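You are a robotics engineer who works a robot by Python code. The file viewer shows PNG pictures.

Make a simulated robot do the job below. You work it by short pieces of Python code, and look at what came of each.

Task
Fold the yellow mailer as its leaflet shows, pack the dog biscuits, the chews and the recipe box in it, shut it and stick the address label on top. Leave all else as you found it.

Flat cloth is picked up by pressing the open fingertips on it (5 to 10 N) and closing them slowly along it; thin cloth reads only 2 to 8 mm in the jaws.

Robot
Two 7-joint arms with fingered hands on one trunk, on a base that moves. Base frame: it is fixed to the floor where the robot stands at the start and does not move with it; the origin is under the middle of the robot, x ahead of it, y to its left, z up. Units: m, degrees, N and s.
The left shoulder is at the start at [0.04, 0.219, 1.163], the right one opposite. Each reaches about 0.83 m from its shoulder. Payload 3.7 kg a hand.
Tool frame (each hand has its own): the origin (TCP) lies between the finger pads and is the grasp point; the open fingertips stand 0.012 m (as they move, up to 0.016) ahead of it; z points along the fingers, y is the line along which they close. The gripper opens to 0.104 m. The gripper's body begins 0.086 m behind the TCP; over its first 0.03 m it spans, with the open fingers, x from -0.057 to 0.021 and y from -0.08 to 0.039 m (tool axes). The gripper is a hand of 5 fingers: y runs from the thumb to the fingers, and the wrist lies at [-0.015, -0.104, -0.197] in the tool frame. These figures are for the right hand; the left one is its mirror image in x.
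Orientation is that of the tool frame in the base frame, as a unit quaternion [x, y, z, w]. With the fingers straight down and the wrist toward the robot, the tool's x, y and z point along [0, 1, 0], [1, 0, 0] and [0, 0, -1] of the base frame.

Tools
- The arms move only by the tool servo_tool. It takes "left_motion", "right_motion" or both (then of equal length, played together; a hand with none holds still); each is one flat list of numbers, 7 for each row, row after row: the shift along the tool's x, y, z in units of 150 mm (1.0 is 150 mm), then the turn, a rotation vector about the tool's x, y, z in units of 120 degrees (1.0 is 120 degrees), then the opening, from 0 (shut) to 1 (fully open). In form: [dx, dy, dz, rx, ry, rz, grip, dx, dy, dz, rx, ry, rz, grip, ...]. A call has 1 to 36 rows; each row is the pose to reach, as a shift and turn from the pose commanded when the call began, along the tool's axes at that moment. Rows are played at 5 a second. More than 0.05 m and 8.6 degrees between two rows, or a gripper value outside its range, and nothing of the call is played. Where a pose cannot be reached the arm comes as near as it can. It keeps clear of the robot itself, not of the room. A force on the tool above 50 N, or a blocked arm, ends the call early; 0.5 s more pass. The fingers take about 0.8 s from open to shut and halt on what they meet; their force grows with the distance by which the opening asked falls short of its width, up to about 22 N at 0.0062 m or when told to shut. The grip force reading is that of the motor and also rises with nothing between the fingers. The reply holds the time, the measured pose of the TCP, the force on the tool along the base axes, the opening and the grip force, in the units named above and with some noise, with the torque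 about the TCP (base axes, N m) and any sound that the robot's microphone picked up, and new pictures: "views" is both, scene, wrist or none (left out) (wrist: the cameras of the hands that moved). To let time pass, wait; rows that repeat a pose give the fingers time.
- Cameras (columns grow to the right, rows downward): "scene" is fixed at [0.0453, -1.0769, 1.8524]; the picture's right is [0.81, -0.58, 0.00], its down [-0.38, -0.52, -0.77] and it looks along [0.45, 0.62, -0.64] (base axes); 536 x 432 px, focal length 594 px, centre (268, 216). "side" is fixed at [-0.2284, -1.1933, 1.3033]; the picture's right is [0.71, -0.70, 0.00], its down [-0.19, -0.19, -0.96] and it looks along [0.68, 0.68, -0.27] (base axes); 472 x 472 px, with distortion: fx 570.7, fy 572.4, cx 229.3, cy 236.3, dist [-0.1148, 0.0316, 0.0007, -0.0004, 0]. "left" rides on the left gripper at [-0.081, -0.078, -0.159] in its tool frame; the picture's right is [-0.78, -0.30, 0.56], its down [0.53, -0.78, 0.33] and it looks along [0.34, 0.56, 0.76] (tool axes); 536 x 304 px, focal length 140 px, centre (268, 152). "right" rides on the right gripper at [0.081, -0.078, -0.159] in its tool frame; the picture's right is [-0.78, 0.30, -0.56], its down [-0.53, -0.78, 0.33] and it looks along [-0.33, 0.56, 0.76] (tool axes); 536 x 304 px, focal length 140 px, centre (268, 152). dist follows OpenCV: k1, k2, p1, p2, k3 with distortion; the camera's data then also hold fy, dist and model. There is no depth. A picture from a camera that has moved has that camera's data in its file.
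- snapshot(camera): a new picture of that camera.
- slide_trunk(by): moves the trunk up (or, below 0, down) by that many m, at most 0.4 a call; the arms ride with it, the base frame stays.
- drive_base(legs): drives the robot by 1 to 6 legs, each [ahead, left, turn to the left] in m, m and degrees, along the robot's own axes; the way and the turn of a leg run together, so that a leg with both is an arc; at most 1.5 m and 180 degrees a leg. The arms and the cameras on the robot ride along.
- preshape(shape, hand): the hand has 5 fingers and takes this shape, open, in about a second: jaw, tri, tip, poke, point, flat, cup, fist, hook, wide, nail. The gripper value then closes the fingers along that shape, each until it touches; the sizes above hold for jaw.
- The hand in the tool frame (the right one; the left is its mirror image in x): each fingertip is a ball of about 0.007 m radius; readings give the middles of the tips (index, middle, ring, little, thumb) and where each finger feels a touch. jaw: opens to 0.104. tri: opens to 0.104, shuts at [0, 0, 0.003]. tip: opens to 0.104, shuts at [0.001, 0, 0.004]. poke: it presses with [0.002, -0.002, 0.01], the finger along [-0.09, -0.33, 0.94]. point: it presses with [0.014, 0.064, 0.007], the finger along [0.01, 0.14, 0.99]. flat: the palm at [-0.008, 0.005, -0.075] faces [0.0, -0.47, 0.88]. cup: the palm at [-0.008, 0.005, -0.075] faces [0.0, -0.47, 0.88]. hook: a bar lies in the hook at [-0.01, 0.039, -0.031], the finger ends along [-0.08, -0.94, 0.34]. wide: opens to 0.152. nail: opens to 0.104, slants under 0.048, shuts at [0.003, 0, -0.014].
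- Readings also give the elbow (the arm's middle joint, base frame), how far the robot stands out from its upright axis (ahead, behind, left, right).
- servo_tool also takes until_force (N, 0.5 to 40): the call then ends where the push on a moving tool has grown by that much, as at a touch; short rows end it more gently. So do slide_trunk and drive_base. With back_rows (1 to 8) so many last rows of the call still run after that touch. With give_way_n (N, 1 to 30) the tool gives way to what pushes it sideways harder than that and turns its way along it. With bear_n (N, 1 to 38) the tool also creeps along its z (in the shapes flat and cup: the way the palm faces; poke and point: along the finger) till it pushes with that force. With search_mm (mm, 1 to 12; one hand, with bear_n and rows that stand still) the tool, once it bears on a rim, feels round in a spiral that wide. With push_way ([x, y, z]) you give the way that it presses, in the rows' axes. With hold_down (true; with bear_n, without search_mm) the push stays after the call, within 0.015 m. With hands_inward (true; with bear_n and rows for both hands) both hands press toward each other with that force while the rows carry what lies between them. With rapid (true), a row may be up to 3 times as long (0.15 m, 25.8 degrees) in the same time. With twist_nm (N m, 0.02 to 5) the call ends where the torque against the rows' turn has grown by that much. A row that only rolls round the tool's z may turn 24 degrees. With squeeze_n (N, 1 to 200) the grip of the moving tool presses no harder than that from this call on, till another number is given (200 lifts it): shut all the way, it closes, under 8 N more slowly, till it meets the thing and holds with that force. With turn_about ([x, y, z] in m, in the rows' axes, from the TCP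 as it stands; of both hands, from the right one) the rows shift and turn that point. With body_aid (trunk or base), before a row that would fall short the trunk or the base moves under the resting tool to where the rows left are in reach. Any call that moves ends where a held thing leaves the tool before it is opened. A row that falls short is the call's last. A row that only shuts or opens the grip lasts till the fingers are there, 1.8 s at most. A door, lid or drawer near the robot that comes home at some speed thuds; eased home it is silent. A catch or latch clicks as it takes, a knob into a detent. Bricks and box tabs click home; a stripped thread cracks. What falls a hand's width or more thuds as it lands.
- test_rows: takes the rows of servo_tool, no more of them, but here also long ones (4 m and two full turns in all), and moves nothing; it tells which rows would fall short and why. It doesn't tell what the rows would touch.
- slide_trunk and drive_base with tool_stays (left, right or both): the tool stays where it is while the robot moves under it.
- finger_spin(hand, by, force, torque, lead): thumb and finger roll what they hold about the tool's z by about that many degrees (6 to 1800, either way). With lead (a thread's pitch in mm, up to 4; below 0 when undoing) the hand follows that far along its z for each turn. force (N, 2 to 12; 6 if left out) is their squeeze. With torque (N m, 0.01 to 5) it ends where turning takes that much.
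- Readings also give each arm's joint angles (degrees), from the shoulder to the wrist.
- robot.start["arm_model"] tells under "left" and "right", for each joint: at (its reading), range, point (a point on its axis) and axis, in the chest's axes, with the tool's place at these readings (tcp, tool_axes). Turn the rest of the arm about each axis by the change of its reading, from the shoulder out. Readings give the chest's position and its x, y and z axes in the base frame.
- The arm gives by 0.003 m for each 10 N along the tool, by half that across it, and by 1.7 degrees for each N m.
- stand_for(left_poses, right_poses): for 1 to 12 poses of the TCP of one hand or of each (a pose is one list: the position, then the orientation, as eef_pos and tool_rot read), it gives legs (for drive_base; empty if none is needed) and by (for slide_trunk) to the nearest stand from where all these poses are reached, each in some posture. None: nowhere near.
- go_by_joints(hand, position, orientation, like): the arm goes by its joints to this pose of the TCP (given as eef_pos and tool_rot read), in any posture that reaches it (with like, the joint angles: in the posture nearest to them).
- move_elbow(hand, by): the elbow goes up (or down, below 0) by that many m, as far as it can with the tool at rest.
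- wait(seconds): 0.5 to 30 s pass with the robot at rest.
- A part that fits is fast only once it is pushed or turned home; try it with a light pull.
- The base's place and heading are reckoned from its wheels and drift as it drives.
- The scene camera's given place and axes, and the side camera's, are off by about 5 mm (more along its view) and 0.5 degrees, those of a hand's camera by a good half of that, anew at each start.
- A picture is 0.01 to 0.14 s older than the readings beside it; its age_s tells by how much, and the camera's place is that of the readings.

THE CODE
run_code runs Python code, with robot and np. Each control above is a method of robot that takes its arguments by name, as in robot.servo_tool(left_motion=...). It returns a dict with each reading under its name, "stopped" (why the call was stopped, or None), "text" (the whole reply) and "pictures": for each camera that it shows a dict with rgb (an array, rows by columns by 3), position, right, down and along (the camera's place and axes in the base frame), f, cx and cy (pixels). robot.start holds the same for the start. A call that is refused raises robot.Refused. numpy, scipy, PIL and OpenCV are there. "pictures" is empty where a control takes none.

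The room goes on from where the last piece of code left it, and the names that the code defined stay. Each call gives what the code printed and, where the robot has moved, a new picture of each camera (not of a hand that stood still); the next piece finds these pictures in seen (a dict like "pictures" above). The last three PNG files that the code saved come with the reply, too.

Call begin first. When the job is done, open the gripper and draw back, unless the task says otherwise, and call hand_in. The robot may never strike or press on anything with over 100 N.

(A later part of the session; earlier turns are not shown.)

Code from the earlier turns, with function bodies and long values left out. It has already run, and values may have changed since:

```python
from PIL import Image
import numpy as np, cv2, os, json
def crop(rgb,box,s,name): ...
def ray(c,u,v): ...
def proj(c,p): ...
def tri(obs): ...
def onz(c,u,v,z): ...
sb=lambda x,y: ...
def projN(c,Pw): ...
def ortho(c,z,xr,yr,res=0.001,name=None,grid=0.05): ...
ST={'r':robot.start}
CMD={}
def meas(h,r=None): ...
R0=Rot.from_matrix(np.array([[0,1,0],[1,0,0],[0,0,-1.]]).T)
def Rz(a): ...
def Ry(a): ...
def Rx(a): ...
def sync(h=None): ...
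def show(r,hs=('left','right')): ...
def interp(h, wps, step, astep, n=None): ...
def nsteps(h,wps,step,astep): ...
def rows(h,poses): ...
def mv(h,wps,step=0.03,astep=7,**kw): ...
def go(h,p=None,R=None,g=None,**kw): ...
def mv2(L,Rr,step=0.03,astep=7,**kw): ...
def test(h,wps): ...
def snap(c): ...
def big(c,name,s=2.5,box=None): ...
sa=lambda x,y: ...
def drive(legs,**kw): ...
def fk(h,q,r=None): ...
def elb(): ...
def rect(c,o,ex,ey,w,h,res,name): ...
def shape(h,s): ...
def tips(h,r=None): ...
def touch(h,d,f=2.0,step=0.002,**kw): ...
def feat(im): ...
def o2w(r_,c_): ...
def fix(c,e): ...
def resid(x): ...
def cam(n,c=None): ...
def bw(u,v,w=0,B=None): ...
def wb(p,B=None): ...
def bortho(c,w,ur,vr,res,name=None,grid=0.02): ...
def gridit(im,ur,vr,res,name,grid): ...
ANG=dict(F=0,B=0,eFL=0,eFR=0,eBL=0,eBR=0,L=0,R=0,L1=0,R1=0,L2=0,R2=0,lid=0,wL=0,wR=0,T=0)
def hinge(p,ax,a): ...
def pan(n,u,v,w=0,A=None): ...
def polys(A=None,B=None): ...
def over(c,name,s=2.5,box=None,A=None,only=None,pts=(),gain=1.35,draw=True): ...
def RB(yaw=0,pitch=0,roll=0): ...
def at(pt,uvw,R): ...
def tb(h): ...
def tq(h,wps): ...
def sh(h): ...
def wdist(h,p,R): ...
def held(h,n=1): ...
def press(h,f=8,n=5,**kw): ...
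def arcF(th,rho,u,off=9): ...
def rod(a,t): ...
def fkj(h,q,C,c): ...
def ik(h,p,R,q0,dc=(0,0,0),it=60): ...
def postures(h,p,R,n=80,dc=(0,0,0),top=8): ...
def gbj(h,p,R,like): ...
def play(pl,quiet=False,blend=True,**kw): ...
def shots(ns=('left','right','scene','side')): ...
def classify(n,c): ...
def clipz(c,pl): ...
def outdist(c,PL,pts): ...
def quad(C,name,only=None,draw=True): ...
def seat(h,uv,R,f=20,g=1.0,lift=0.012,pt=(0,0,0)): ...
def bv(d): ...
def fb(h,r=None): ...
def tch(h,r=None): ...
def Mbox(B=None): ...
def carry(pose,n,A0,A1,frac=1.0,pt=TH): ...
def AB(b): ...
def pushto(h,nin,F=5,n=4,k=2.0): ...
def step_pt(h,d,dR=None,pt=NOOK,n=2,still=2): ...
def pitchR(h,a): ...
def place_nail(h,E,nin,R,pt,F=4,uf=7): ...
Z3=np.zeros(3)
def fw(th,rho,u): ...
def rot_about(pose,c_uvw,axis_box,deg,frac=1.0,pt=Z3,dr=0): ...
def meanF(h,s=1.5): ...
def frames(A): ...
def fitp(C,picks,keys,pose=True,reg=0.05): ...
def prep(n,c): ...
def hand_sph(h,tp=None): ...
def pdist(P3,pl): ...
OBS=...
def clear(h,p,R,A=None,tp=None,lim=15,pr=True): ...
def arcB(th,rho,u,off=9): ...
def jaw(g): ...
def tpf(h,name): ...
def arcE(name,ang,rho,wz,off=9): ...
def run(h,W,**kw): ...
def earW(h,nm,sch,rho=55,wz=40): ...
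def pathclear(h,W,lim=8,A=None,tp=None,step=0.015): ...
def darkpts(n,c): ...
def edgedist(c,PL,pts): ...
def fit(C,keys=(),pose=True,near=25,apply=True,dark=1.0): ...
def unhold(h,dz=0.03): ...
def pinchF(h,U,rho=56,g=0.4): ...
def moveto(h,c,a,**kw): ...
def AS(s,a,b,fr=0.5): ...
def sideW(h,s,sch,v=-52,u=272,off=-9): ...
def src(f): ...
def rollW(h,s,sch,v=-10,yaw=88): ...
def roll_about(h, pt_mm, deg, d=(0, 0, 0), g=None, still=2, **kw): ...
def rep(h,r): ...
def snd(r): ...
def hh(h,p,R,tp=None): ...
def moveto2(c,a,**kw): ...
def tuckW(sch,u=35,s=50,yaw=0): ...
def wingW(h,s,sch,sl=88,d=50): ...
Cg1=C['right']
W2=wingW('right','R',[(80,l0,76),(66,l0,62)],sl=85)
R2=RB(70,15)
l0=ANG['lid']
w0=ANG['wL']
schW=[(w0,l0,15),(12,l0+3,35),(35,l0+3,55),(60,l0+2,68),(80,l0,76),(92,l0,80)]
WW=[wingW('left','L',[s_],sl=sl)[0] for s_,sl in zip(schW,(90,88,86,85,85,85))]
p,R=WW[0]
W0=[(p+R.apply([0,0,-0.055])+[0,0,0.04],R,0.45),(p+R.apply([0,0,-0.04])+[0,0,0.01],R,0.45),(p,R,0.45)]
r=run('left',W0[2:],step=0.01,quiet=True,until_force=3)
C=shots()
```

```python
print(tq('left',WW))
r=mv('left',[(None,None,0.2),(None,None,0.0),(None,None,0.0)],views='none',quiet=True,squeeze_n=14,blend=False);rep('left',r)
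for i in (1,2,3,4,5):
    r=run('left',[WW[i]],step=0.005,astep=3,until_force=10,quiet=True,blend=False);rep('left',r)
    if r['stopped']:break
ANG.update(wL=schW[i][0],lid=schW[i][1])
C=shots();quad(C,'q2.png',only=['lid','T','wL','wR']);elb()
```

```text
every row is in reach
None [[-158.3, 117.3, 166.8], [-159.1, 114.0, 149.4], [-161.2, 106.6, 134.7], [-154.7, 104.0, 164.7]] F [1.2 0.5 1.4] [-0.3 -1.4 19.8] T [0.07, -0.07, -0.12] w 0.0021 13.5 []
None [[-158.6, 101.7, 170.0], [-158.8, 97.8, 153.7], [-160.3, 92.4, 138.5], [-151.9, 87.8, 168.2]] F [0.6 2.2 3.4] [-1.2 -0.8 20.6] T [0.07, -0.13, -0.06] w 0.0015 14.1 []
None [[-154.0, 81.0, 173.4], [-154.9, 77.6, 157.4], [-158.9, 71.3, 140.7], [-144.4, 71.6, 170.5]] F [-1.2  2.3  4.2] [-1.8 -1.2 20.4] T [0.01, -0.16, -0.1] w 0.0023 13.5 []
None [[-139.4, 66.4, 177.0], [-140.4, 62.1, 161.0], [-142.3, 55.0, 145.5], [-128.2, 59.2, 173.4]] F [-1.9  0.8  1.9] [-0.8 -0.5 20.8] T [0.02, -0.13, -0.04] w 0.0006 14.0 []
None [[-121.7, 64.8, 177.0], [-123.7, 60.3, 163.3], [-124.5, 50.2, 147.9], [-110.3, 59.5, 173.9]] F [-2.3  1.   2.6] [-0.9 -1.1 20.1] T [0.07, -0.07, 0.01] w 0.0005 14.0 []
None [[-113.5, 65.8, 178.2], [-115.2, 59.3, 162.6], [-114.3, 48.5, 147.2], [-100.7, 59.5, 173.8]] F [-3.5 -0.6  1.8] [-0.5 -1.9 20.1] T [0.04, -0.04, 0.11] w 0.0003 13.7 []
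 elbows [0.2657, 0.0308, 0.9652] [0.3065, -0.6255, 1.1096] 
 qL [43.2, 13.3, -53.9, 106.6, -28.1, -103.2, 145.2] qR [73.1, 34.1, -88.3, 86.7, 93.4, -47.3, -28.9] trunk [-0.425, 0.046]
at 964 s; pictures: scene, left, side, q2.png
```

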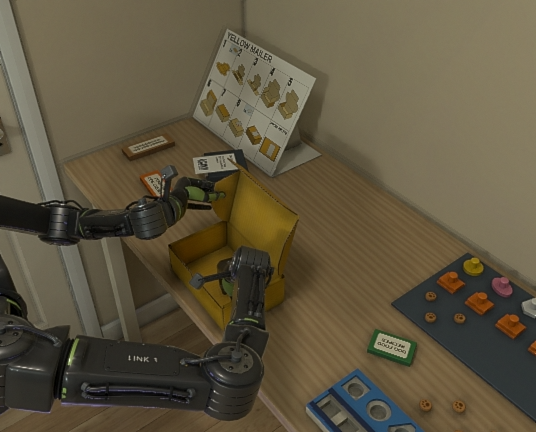

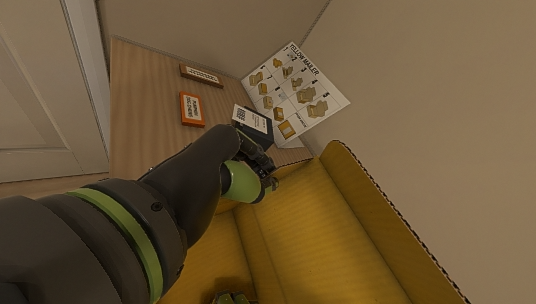

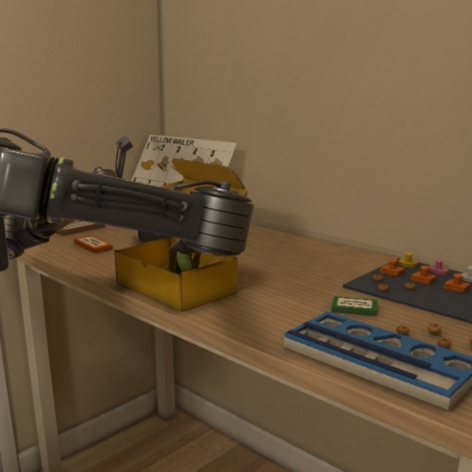

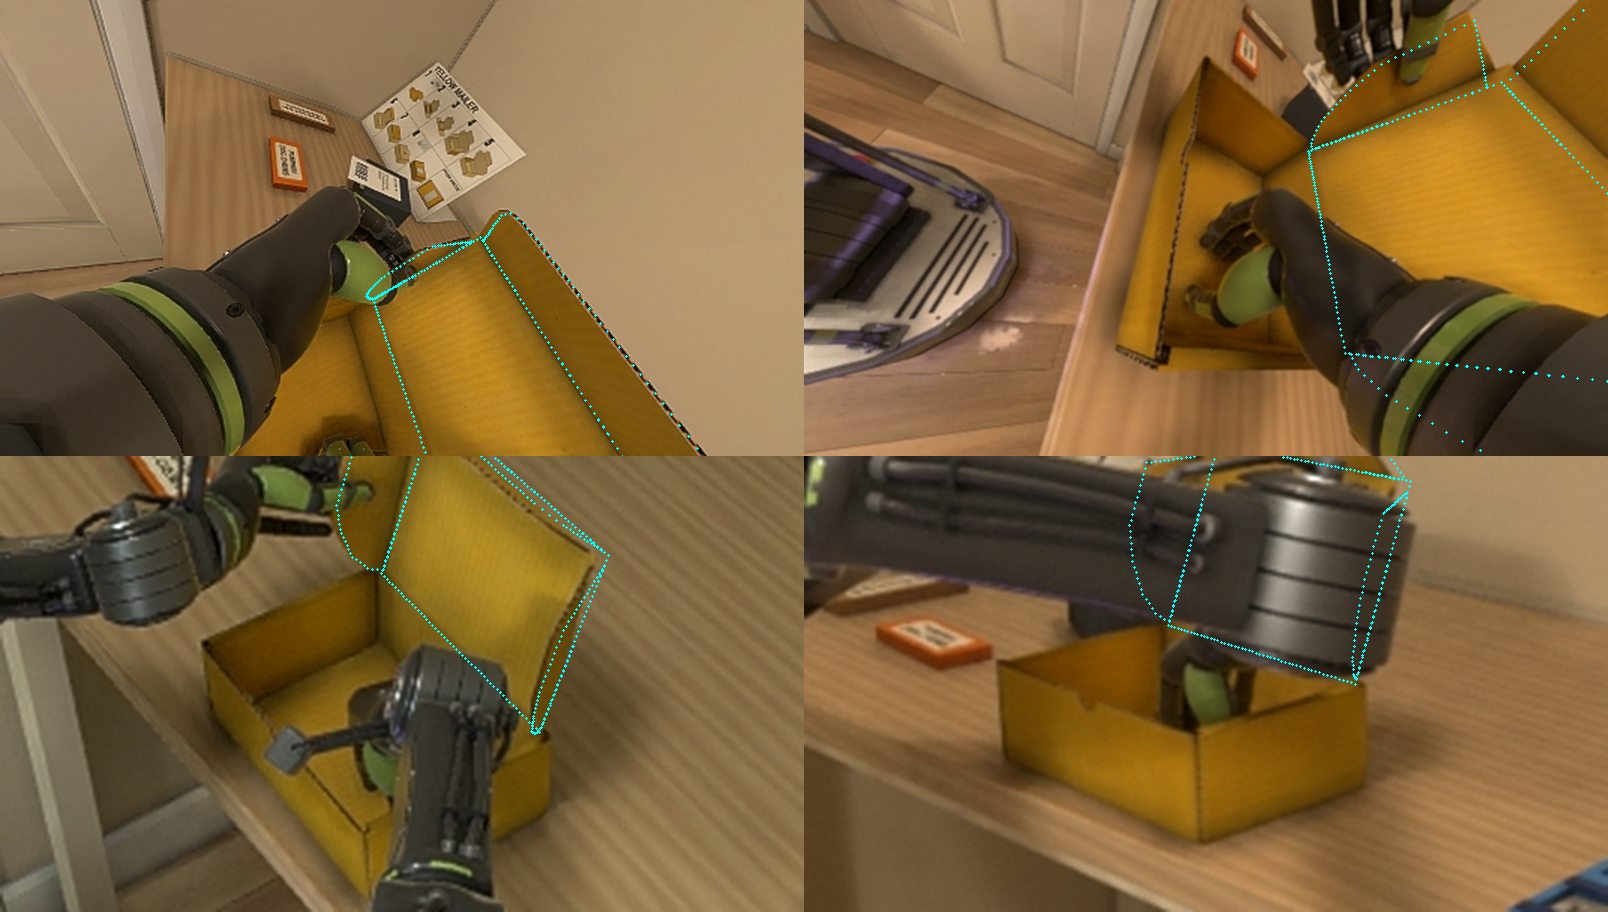

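```python
Cl2=C['left']
W2=wingW('left','L',[(78,l0+2,72),(62,l0+1,60)],sl=86)
r=run('left',W2,step=0.005,astep=3,until_force=10,quiet=True,blend=False);rep('left',r)
r=mv('left',[(None,None,0.25),(None,None,0.45),(None,None,0.45)],views='none',quiet=True,squeeze_n=200);print(tch('left'))
sync('left');p,R=CMD['left'];R2=RB(-25,10)
W0=[(p+R.apply([0,0,-0.045]),R),(np.array([0.52,0.02,1.03]),R2,0.9)]
ANG.update(wL=60);pathclear('left',W0,tp=tpf('left',0.45),lim=25)
r=run('left',W0,step=0.015,until_force=4,quiet=True);print(r['stopped']);elb()
unhold('right',0.02)
R=CMD['right'][1];R2=RB(40,10)
W0=[(at(Z3,(45,-20,125),R),R,0.38),(at(Z3,(200,-50,190),R2),R2,0.9)]
pathclear('right',W0,tp=tpf('right',0.5))
r=run('right',W0,step=0.015,until_force=4,quiet=True);print(r['stopped'],snd(r))
C=shots();fit(C,['lid','wR','wL','T'],near=10);quad(C,'q2.png');elb();Cl3=C['left'];Cs=C
```

```text
None [[-135.4, 69.6, 178.1], [-136.1, 64.2, 161.5], [-138.3, 56.7, 145.7], [-123.7, 61.5, 174.0]] F [-1.1 -0.3  2.7] [ 0.3  0.5 19.5] T [0.1, -0.03, -0.06] w 0.0006 14.3 []
-
path {'wL': ('t0', 21)}
None
 elbows [0.1711, 0.2557, 1.1404] [0.3057, -0.6278, 1.1101] 
 qL [64.5, 66.9, -54.8, 110.3, 72.7, -58.4, 15.7] qR [73.1, 34.2, -88.3, 86.9, 93.3, -47.3, -28.8] trunk [-0.425, 0.046]
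path {}
None []
fit: d= [-0.3  0.4] da=0.3 {'lid': -16.8, 'wR': 56.1, 'wL': 56.0, 'T': 60.9} c [ 0.5247 -0.2497  0.852 ] a -0.2 cost 409
 elbows [0.1698, 0.2563, 1.1362] [0.1725, -0.7568, 1.1827] 
 qL [64.6, 67.0, -54.8, 110.5, 72.8, -58.4, 15.8] qR [85.4, 69.7, -78.0, 119.0, 83.0, -51.6, 12.9] trunk [-0.425, 0.046]
at 988 s; pictures: scene, right, left, side, q2.png
```

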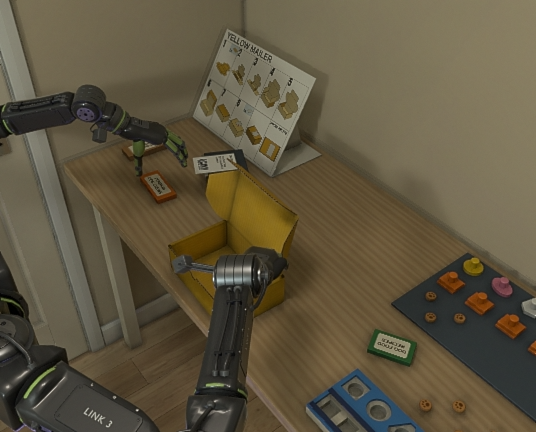

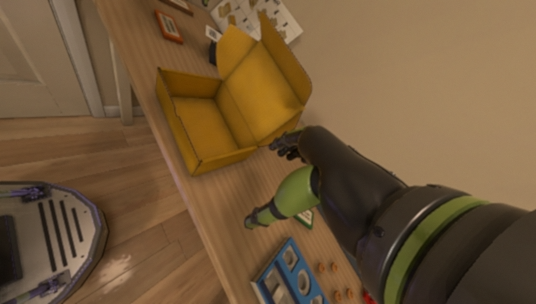

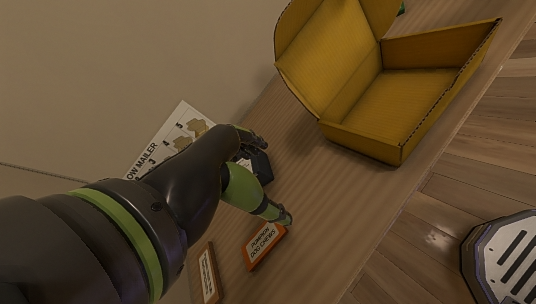

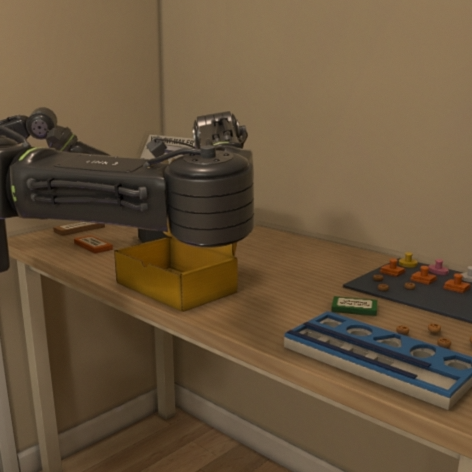

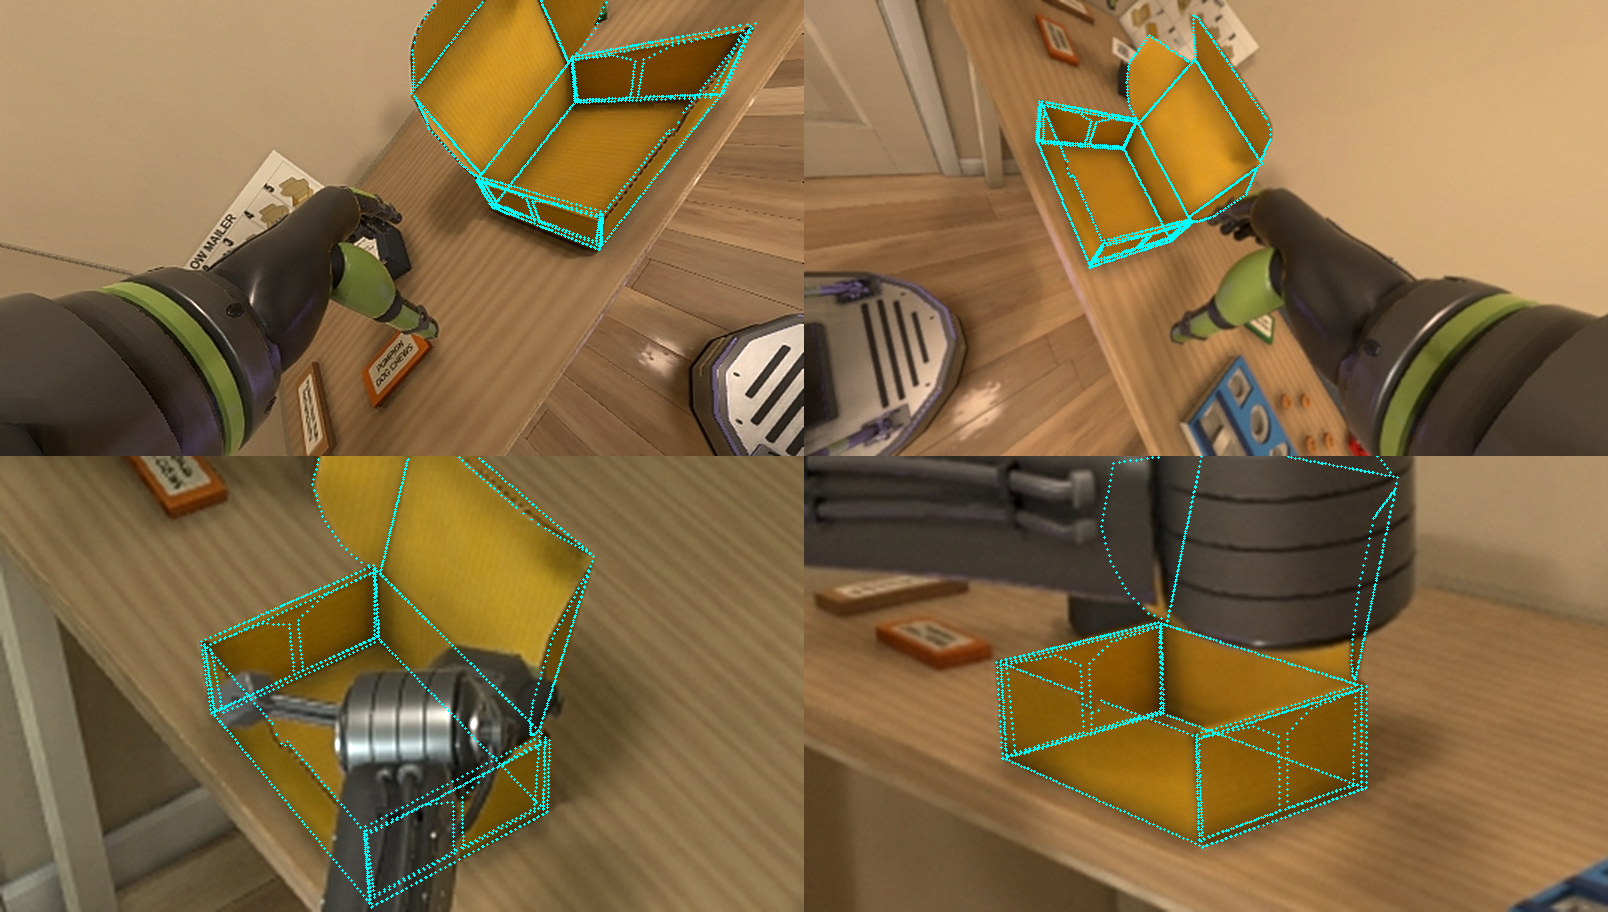

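```python
def og(cs,z,xr,yr,res,name,gain=1.5,grid=0.02):
    Image.fromarray(np.clip(np.hstack([ortho(c,z,xr,yr,res,grid=grid) for c in cs])*gain,0,255).astype(np.uint8)).save(name)
og([Cl2,Cl3,Cs['scene']],0.868,(0.50,0.76),(0.08,0.43),0.00065,'a.png',grid=0.05)
og([Cg1,Cs['scene'],Cs['side']],0.868,(0.64,0.82),(-0.70,-0.51),0.0004,'b.png')
big(Cs['side'],'c.png',8,(40,205,140,265))
```

```text
at 988 s; pictures: a.png, b.png, c.png
```

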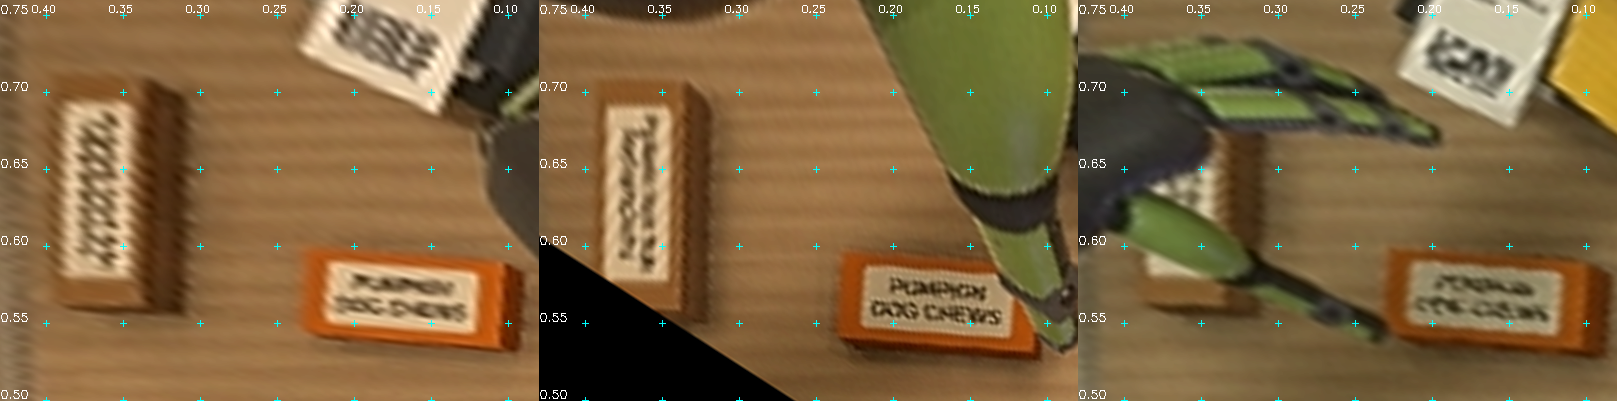

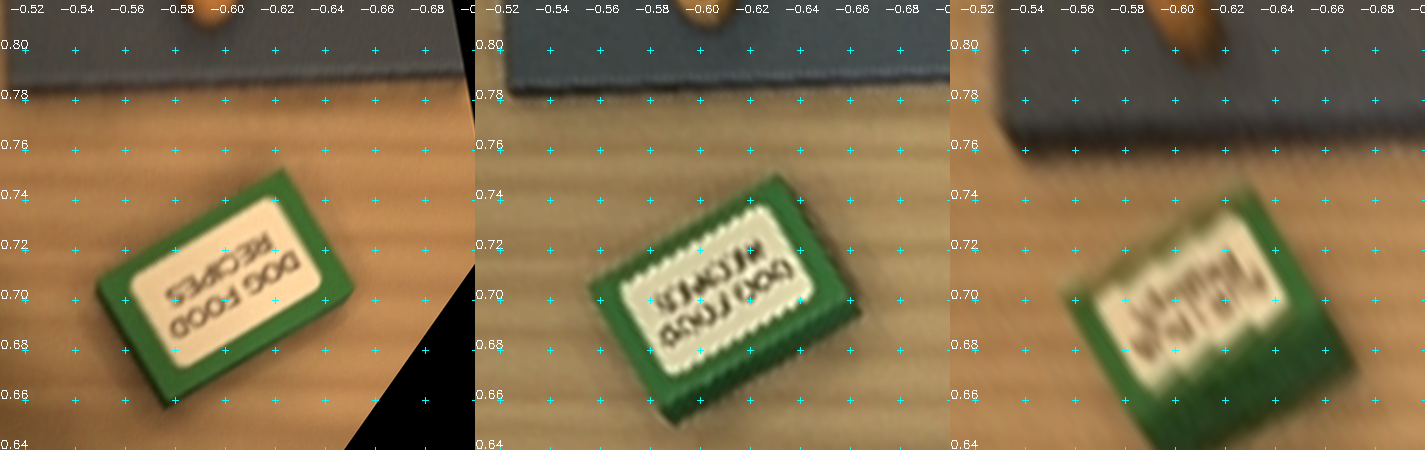

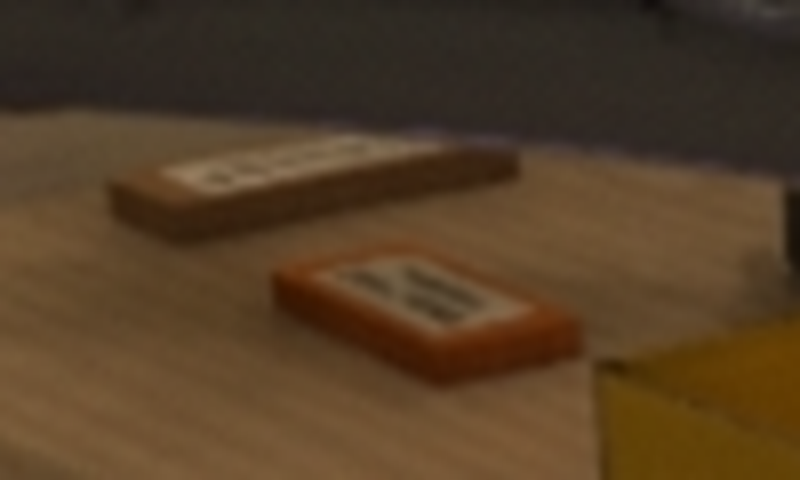

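```python
def RW(yaw=0,pitch=0,roll=0): return Rz(yaw)*Ry(-pitch)*Rx(roll)*R0
print(RW(90,0,15).as_matrix().round(2))
R=RW(40,15)
r=run('right',[(np.array([0.42,-0.64,1.06]),R,0.9)],step=0.025,until_force=4,quiet=True);print(r['stopped'])
for yaw,p in ((10,(0.51,0.05,1.04)),(45,(0.51,0.10,1.04)),(75,(0.51,0.15,1.04))):
    R=RW(yaw,5,0);w=[(np.array(p),R,0.9)];print(tq('left',w))
    r=run('left',w,step=0.025,until_force=4,quiet=True);print(r['stopped']);elb()
```

```text
[[-0.97  0.   -0.26]
 [ 0.    1.    0.  ]
 [ 0.26 -0.   -0.97]]
None
every row is in reach
None
 elbows [0.1898, 0.2477, 1.1417] [0.0231, -0.7857, 1.1942] 
 qL [70.0, 63.2, -57.7, 116.6, 52.3, -84.0, 56.5] qR [80.2, 97.8, -74.9, 108.0, 123.3, -50.4, -39.2] trunk [-0.425, 0.046]
every row is in reach
None
 elbows [0.218, 0.2287, 1.1371] [0.0231, -0.7857, 1.1942] 
 qL [71.4, 57.0, -58.4, 111.3, 42.1, -107.1, 81.8] qR [80.2, 97.9, -74.9, 108.1, 123.3, -50.4, -39.2] trunk [-0.425, 0.046]
every row is in reach
None
 elbows [0.2397, 0.2233, 1.176] [0.0245, -0.7839, 1.1927] 
 qL [84.5, 54.6, -75.1, 98.5, 47.0, -116.3, 103.9] qR [84.2, 97.8, -78.5, 108.1, 122.6, -50.7, -38.9] trunk [-0.425, 0.046]
at 1004 s; pictures: scene, right, left, side
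```

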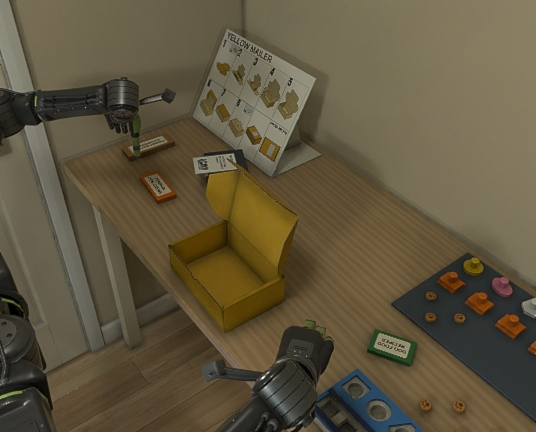

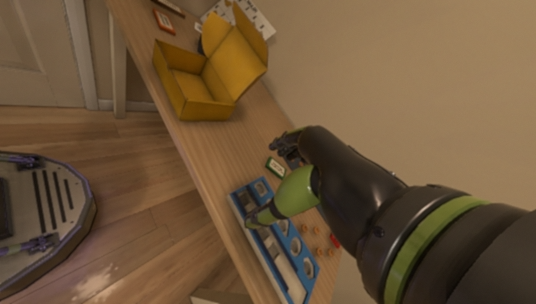

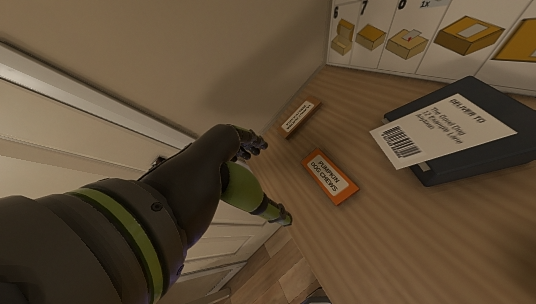

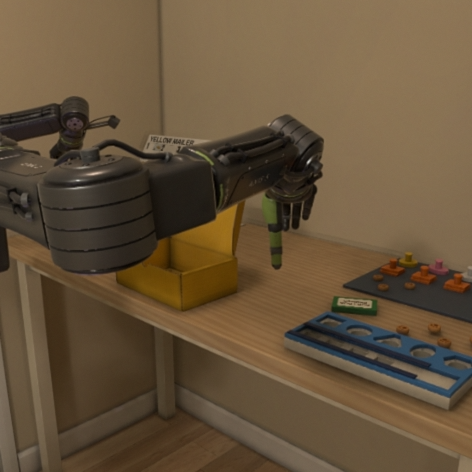

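```python
C=shots();Cl4=C['left'];Cs4=C['scene']
og([Cl4,Cs4],0.868,(0.50,0.76),(0.08,0.48),0.0005,'a.png',grid=0.05)
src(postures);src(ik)
print(robot.start['arm_model']['left']['joints'] if 'joints' in robot.start['arm_model']['left'] else robot.start['arm_model']['left'])
```

```text
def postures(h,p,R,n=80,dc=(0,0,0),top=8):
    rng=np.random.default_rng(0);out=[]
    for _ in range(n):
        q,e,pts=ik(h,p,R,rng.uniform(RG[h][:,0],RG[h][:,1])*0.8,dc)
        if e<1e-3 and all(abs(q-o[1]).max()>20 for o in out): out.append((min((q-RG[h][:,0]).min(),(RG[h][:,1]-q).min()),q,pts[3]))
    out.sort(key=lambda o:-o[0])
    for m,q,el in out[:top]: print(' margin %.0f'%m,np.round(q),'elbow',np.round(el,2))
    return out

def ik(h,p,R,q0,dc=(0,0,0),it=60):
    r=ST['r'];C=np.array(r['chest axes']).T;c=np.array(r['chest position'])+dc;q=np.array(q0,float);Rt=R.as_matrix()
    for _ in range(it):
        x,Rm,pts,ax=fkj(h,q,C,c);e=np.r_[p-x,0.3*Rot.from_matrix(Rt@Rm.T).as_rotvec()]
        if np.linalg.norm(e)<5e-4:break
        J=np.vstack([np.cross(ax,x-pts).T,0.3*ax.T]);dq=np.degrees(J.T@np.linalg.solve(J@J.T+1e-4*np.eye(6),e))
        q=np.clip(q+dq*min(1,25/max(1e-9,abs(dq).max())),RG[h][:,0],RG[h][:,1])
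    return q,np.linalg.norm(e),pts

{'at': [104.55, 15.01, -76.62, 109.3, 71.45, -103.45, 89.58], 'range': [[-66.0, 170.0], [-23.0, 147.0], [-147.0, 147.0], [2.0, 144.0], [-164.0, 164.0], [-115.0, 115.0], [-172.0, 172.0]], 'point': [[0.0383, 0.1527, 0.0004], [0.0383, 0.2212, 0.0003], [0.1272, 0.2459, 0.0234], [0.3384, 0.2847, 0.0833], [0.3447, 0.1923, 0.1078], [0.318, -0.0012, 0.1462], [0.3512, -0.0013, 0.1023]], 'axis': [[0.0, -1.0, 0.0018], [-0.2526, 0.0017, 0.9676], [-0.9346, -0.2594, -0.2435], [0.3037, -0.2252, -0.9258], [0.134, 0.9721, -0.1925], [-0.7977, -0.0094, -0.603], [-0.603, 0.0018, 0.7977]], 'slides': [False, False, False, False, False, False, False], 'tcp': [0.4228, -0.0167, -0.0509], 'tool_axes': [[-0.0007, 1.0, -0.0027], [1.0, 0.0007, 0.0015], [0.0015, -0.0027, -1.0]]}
at 1004 s; pictures: a.png
```

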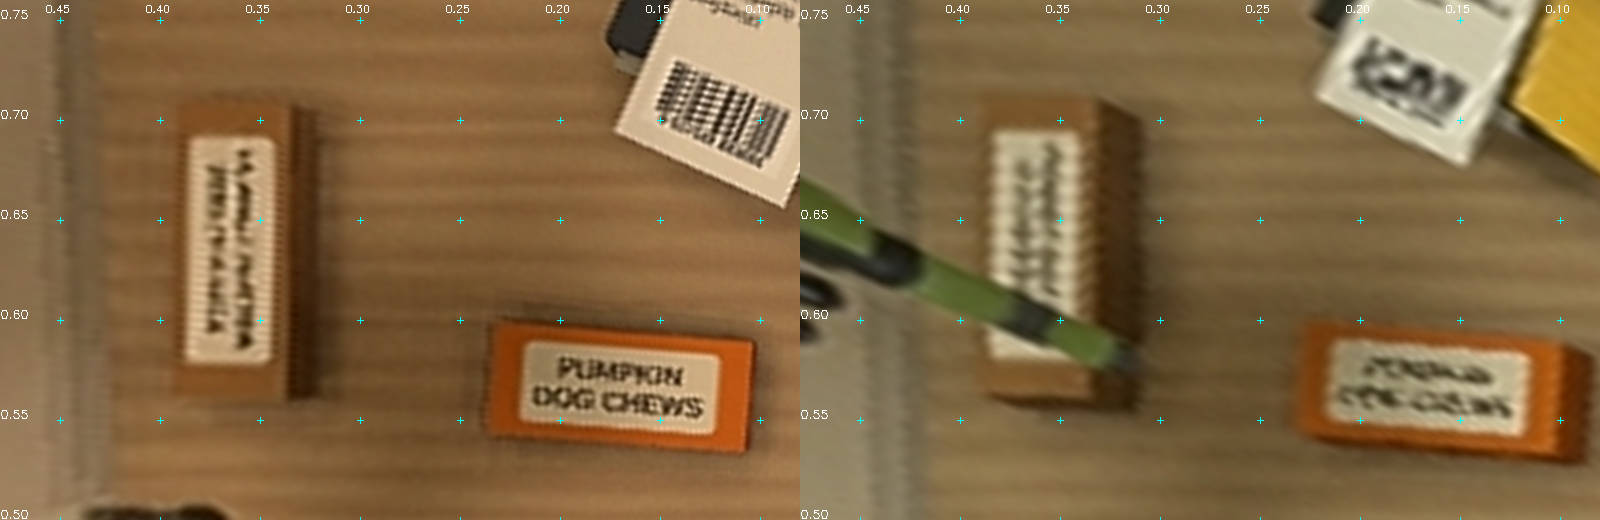

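```python
dc=np.array([0.095,0.09,0.0])
q0=ST['r']['left_joint angles']
for p,R in [((0.625,0.3645,0.96),RW(89,0,-12)),((0.625,0.3645,0.862),RW(89,0,-12)),((0.55,0.10,1.0),RW(40,0,-12)),((0.525,-0.24,0.97),RW(0,0,-12)),((0.525,-0.24,0.865),RW(0,0,-12))]:
    q,e,pts=ik('left',np.array(p),R,q0,dc);print(np.round(q),round(e,4),'elbow',np.round(pts[3],3),'wrist',np.round(pts[6],3));q0=q
print(RW(89,0,-12).as_matrix().round(2));print(ST['r']['stands out'])
```

```text
[ 73.  64. -74.  85.  44. -93. 111.] 0.0 elbow [0.285 0.34  1.148] wrist [0.577 0.294 1.107]
[ 64.  61. -77.  80.  40. -82. 118.] 0.0003 elbow [0.29  0.331 1.116] wrist [0.577 0.294 1.009]
[ 76.  61. -73. 129.  49. -96. 105.] 0.0001 elbow [0.298 0.333 1.151] wrist [0.465 0.09  1.147]
[ 77.  11. -83. 111.  41. -92.  98.] 0.0 elbow [0.443 0.106 1.119] wrist [ 0.454 -0.193  1.117]
[ 68.  12. -93. 106.  29. -83. 101.] 0.0004 elbow [0.425 0.109 1.066] wrist [ 0.454 -0.193  1.012]
[[-0.98  0.02  0.21]
 [ 0.02  1.   -0.  ]
 [-0.21  0.   -0.98]]
[0.542, 0.326, 0.538, 0.593]
at 1004 s; pictures: none, as the robot has not moved
```

```python
drive([[0.095,0.07,0]])
R=RW(89,0,-9)
w=[(np.array([0.635,0.30,1.0]),R,0.78),(np.array([0.638,0.3645,0.93]),R,0.78)]
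print(tq('left',w+[(np.array([0.638,0.3645,0.864]),R)]))
r=run('left',w[:1],step=0.02,until_force=4,quiet=True);print(r['stopped']);elb()
r=run('left',w[1:],step=0.015,until_force=4,quiet=True);print(r['stopped']);elb()
C=shots();print(tips('left'))
og([C['left'],C['scene']],0.868,(0.52,0.76),(0.28,0.48),0.0005,'a.png',grid=0.02)
```

```text
t=1005.4 stop=None
 l p=[0.603  0.2211 1.0389] dp=[0. 0. 0.] dA=0.0 F=[-0.2, -0.2, -0.2] T=[0.01, -0.04, -0.02] w=0.0931 gf=0.1
 r p=[ 0.5152 -0.5682  1.0581] dp=[0. 0. 0.] dA=0.0 F=[0.0, -0.7, 0.1] T=[0.01, 0.0, 0.0] w=0.0929 gf=0.1
[0.096, -0.1745, 0.6] [0.543, 0.326, 0.539, 0.593] elbows [0.3303, 0.2893, 1.1744] [0.1136, -0.7158, 1.1943]
every row is in reach
None
 elbows [0.3155, 0.2998, 1.1539] [0.1157, -0.7131, 1.1917] 
 qL [78.2, 57.9, -71.4, 84.5, 44.9, -103.6, 109.7] qR [84.2, 97.8, -78.5, 108.1, 122.7, -50.7, -38.9] trunk [-0.425, 0.047]
None
 elbows [0.297, 0.3069, 1.1379] [0.115, -0.7131, 1.1967] 
 qL [70.9, 60.2, -73.2, 74.8, 42.9, -88.1, 106.6] qR [84.0, 97.8, -78.9, 108.2, 122.8, -50.2, -39.3] trunk [-0.425, 0.047]
[[0.6449 0.4129 0.9277]
 [0.629  0.4135 0.9244]
 [0.6121 0.4135 0.9262]
 [0.5941 0.4154 0.9382]
 [0.6374 0.3162 0.927 ]]
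at 1014 s; pictures: scene, right, left, side, a.png
```

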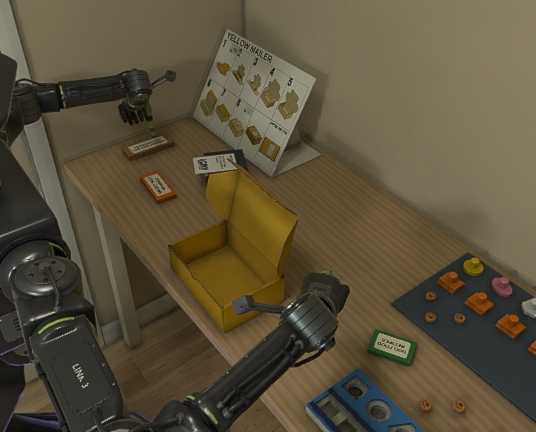

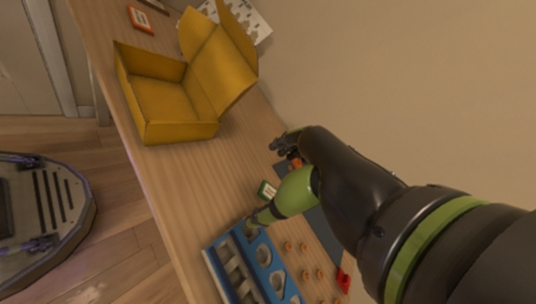

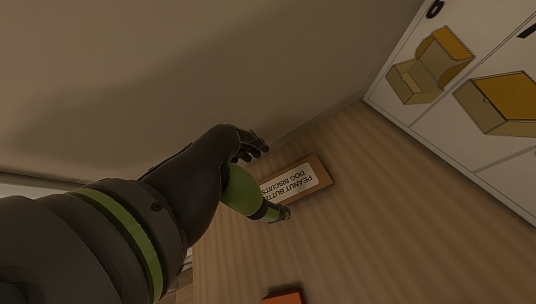

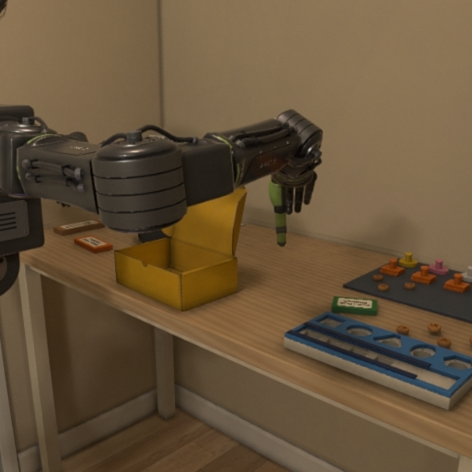

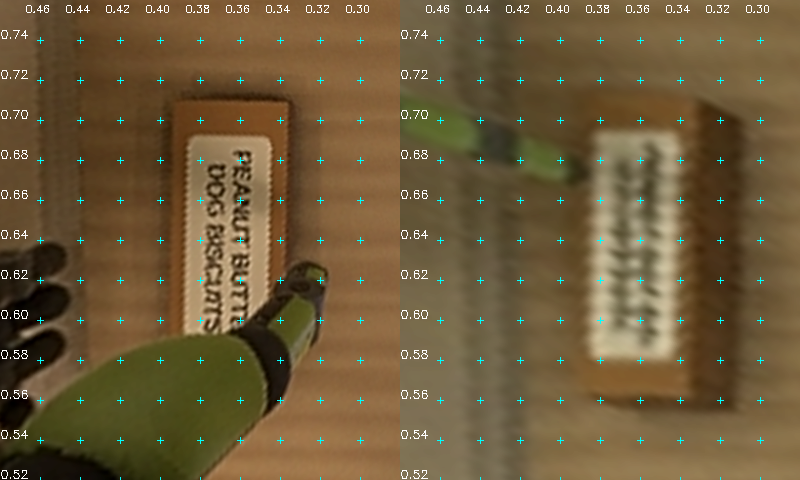

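```python
def grab(h,p,R,g=0.72,sq=15,lift=0.04):
    r=run(h,[(np.array([p[0],p[1],0.885]),R,g)],step=0.012,until_force=3,quiet=True);print(r['stopped'])
    if r['stopped']:return r
    r=touch(h,(0,0,-0.026),f=2.5,step=0.002,views='none',quiet=True);print(np.round(tips(h),4),tch(h))
    sync(h);r=step_pt(h,(0,0,2.0),pt=Z3);f0=meanF(h) if False else np.array(r.get(h+'_mean force',r[h+'_contact_force']));print('F0',f0)
    r=mv(h,[(None,None,0.55),(None,None,0.3),(None,None,0.0),(None,None,0.0)],views='none',quiet=True,squeeze_n=sq,blend=False)
    print('w',r[h+'_gripper_width'],r[h+'_gripper_force'],r[h+'_contact_force'],tch(h))
    p0=CMD[h][0];r=mv(h,[(p0+[0,0,0.008],None),(p0+[0,0,lift],None)],step=0.008,views='none',quiet=True,blend=False)
    r=robot.wait(seconds=1.0);ST['r']=r;print('w',r[h+'_gripper_width'],r[h+'_gripper_force'],'F',r[h+'_contact_force'],r[h+'_ft_torque'],tch(h),snd(r))
    return r
r=grab('left',(0.638,0.3645),RW(89,0,-9))
C=shots();big(C['scene'],'a.png',6,(90,90,220,200));big(C['side'],'b.png',6,(20,160,150,270))
```

```text
None
t=1019.4 stop=stopped in row 13 (left hand): the force on the tool changed by as much as was asked; the commanded pose now lies on the row's line, as far along as the tool got
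 l p=[0.6387 0.365  0.864 ] dp=[0. 0. 0.] dA=0.0 F=[0.5, -0.5, 0.2] T=[-0.02, 0.03, -0.02] w=0.0742 gf=0.1
  | left_touch: [-, [0.0154, 0.044, 0.0119], -, -, -]
  | left joints allow a turn about the tool's z of: [70.0, -50.0]
  | stopped in row 13 (left hand): the force on the tool changed by as much as was asked; the commanded pose now lies on the row's line, as far along as the tool got
[[0.6459 0.4098 0.8608]
 [0.6291 0.4085 0.8589]
 [0.6126 0.4092 0.86  ]
 [0.5947 0.4104 0.8696]
 [0.6382 0.3199 0.8612]]  [-, [0.0154, 0.044, 0.0119], -, -, -]
F0 [ 0.18 -0.52  0.8 ]
w 0.0519 15.0 [0.5, -0.4, -0.1]  [[-0.0056, 0.0293, 0.004], [0.0117, 0.0288, 0.0039], [0.027, 0.0294, 0.0005], -, [0.0009, -0.0279, 0.0034]]
w 0.0519 14.5 F [0.2, -0.1, -1.0] [0.02, 0.01, 0.01]  [[-0.0068, 0.0295, 0.0037], [0.0107, 0.0291, 0.004], [0.0272, 0.0288, -0.0005], -, [-0.0009, -0.0277, 0.0029]] []
at 1024 s; pictures: scene, left, side, a.png, b.png
```

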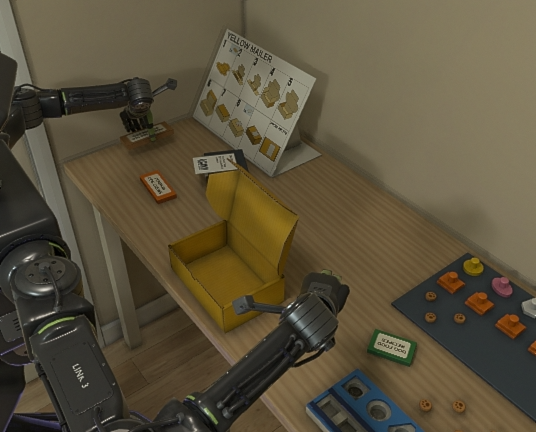

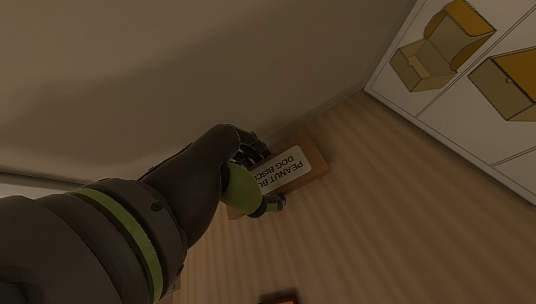

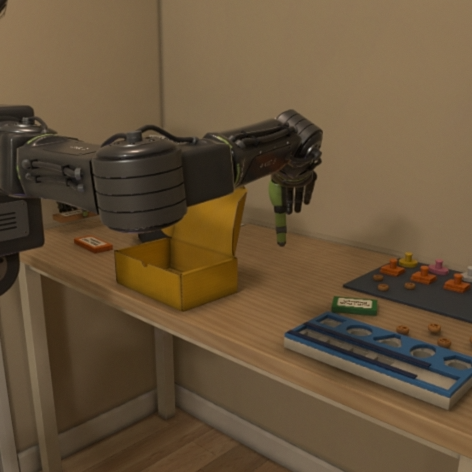

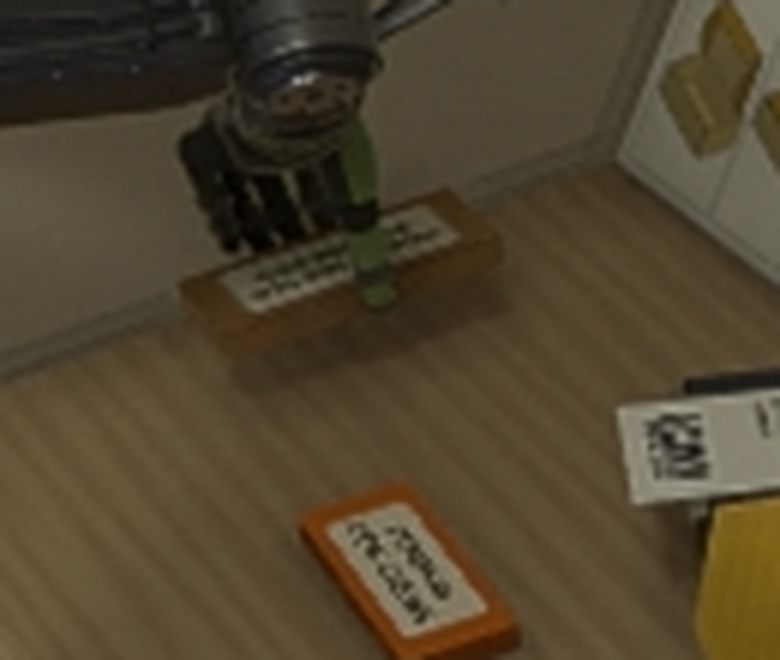

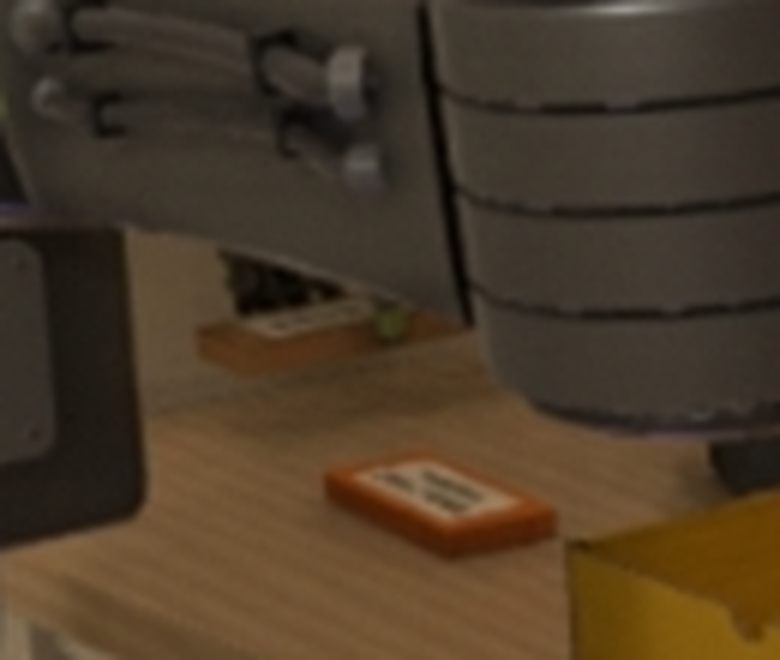

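```python
fit(C,[],near=8)
Rf=RB(0,0,-9)
W0=[(np.array([0.60,0.33,0.965]),RW(85,0,-9)),(np.array([0.54,0.18,0.975]),RW(55,0,-9)),(np.array([0.495,0.02,0.975]),RW(20,0,-9)),(at(Z3,(-140,-35,122),Rf),Rf),(at(Z3,(4,-30,122),Rf),Rf),(at(Z3,(4,-3,105),Rf),Rf)]
W1=[(at(Z3,(4,-3,35),Rf),Rf)]
print(tq('left',W0+W1));pathclear('left',W0+W1,lim=25)
print([hh('left',*w) for w in W0])
r=run('left',W0[:3],step=0.02,astep=5,until_force=4,quiet=True);print(r['stopped'],r['left_gripper_width']);elb()
r=run('left',W0[3:],step=0.02,astep=5,until_force=4,quiet=True);print(r['stopped'],r['left_gripper_width']);elb()
C=shots();quad(C,'q2.png',only=['F','B','L','R','lid','wL','wR','T'])
```

```text
fit: d= [-0.3 -0.8] da=-0.3 {} c [ 0.5244 -0.2505  0.852 ] a -0.5 cost 229
every row is in reach
path {'wL': ('f3', 11), 'lid': ('f3', 12), 'B': ('f3', 12), 'floor': ('t1', 23), 'table': ('t1', 25)}
[('wrist', 't0', 710), ('cam', 't0', 586), ('cam', 'f0', 456), ('cam', 'f0', 363), ('cam', 'cam', 229), ('cam', 'f0', 217)]
None 0.0516
 elbows [0.2994, 0.3057, 1.132] [0.1158, -0.7142, 1.1963] 
 qL [69.0, 59.7, -72.4, 140.0, 44.9, -93.5, 96.8] qR [84.0, 97.7, -78.8, 108.1, 122.7, -50.4, -39.2] trunk [-0.428, 0.044]
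None 0.0516
 elbows [0.4355, 0.0848, 1.1033] [0.1176, -0.7149, 1.1987] 
 qL [73.0, 10.7, -82.4, 111.4, 37.7, -95.3, 95.1] qR [83.8, 97.9, -79.0, 108.5, 122.5, -49.9, -39.1] trunk [-0.428, 0.044]
at 1054 s; pictures: scene, left, side, q2.png
```

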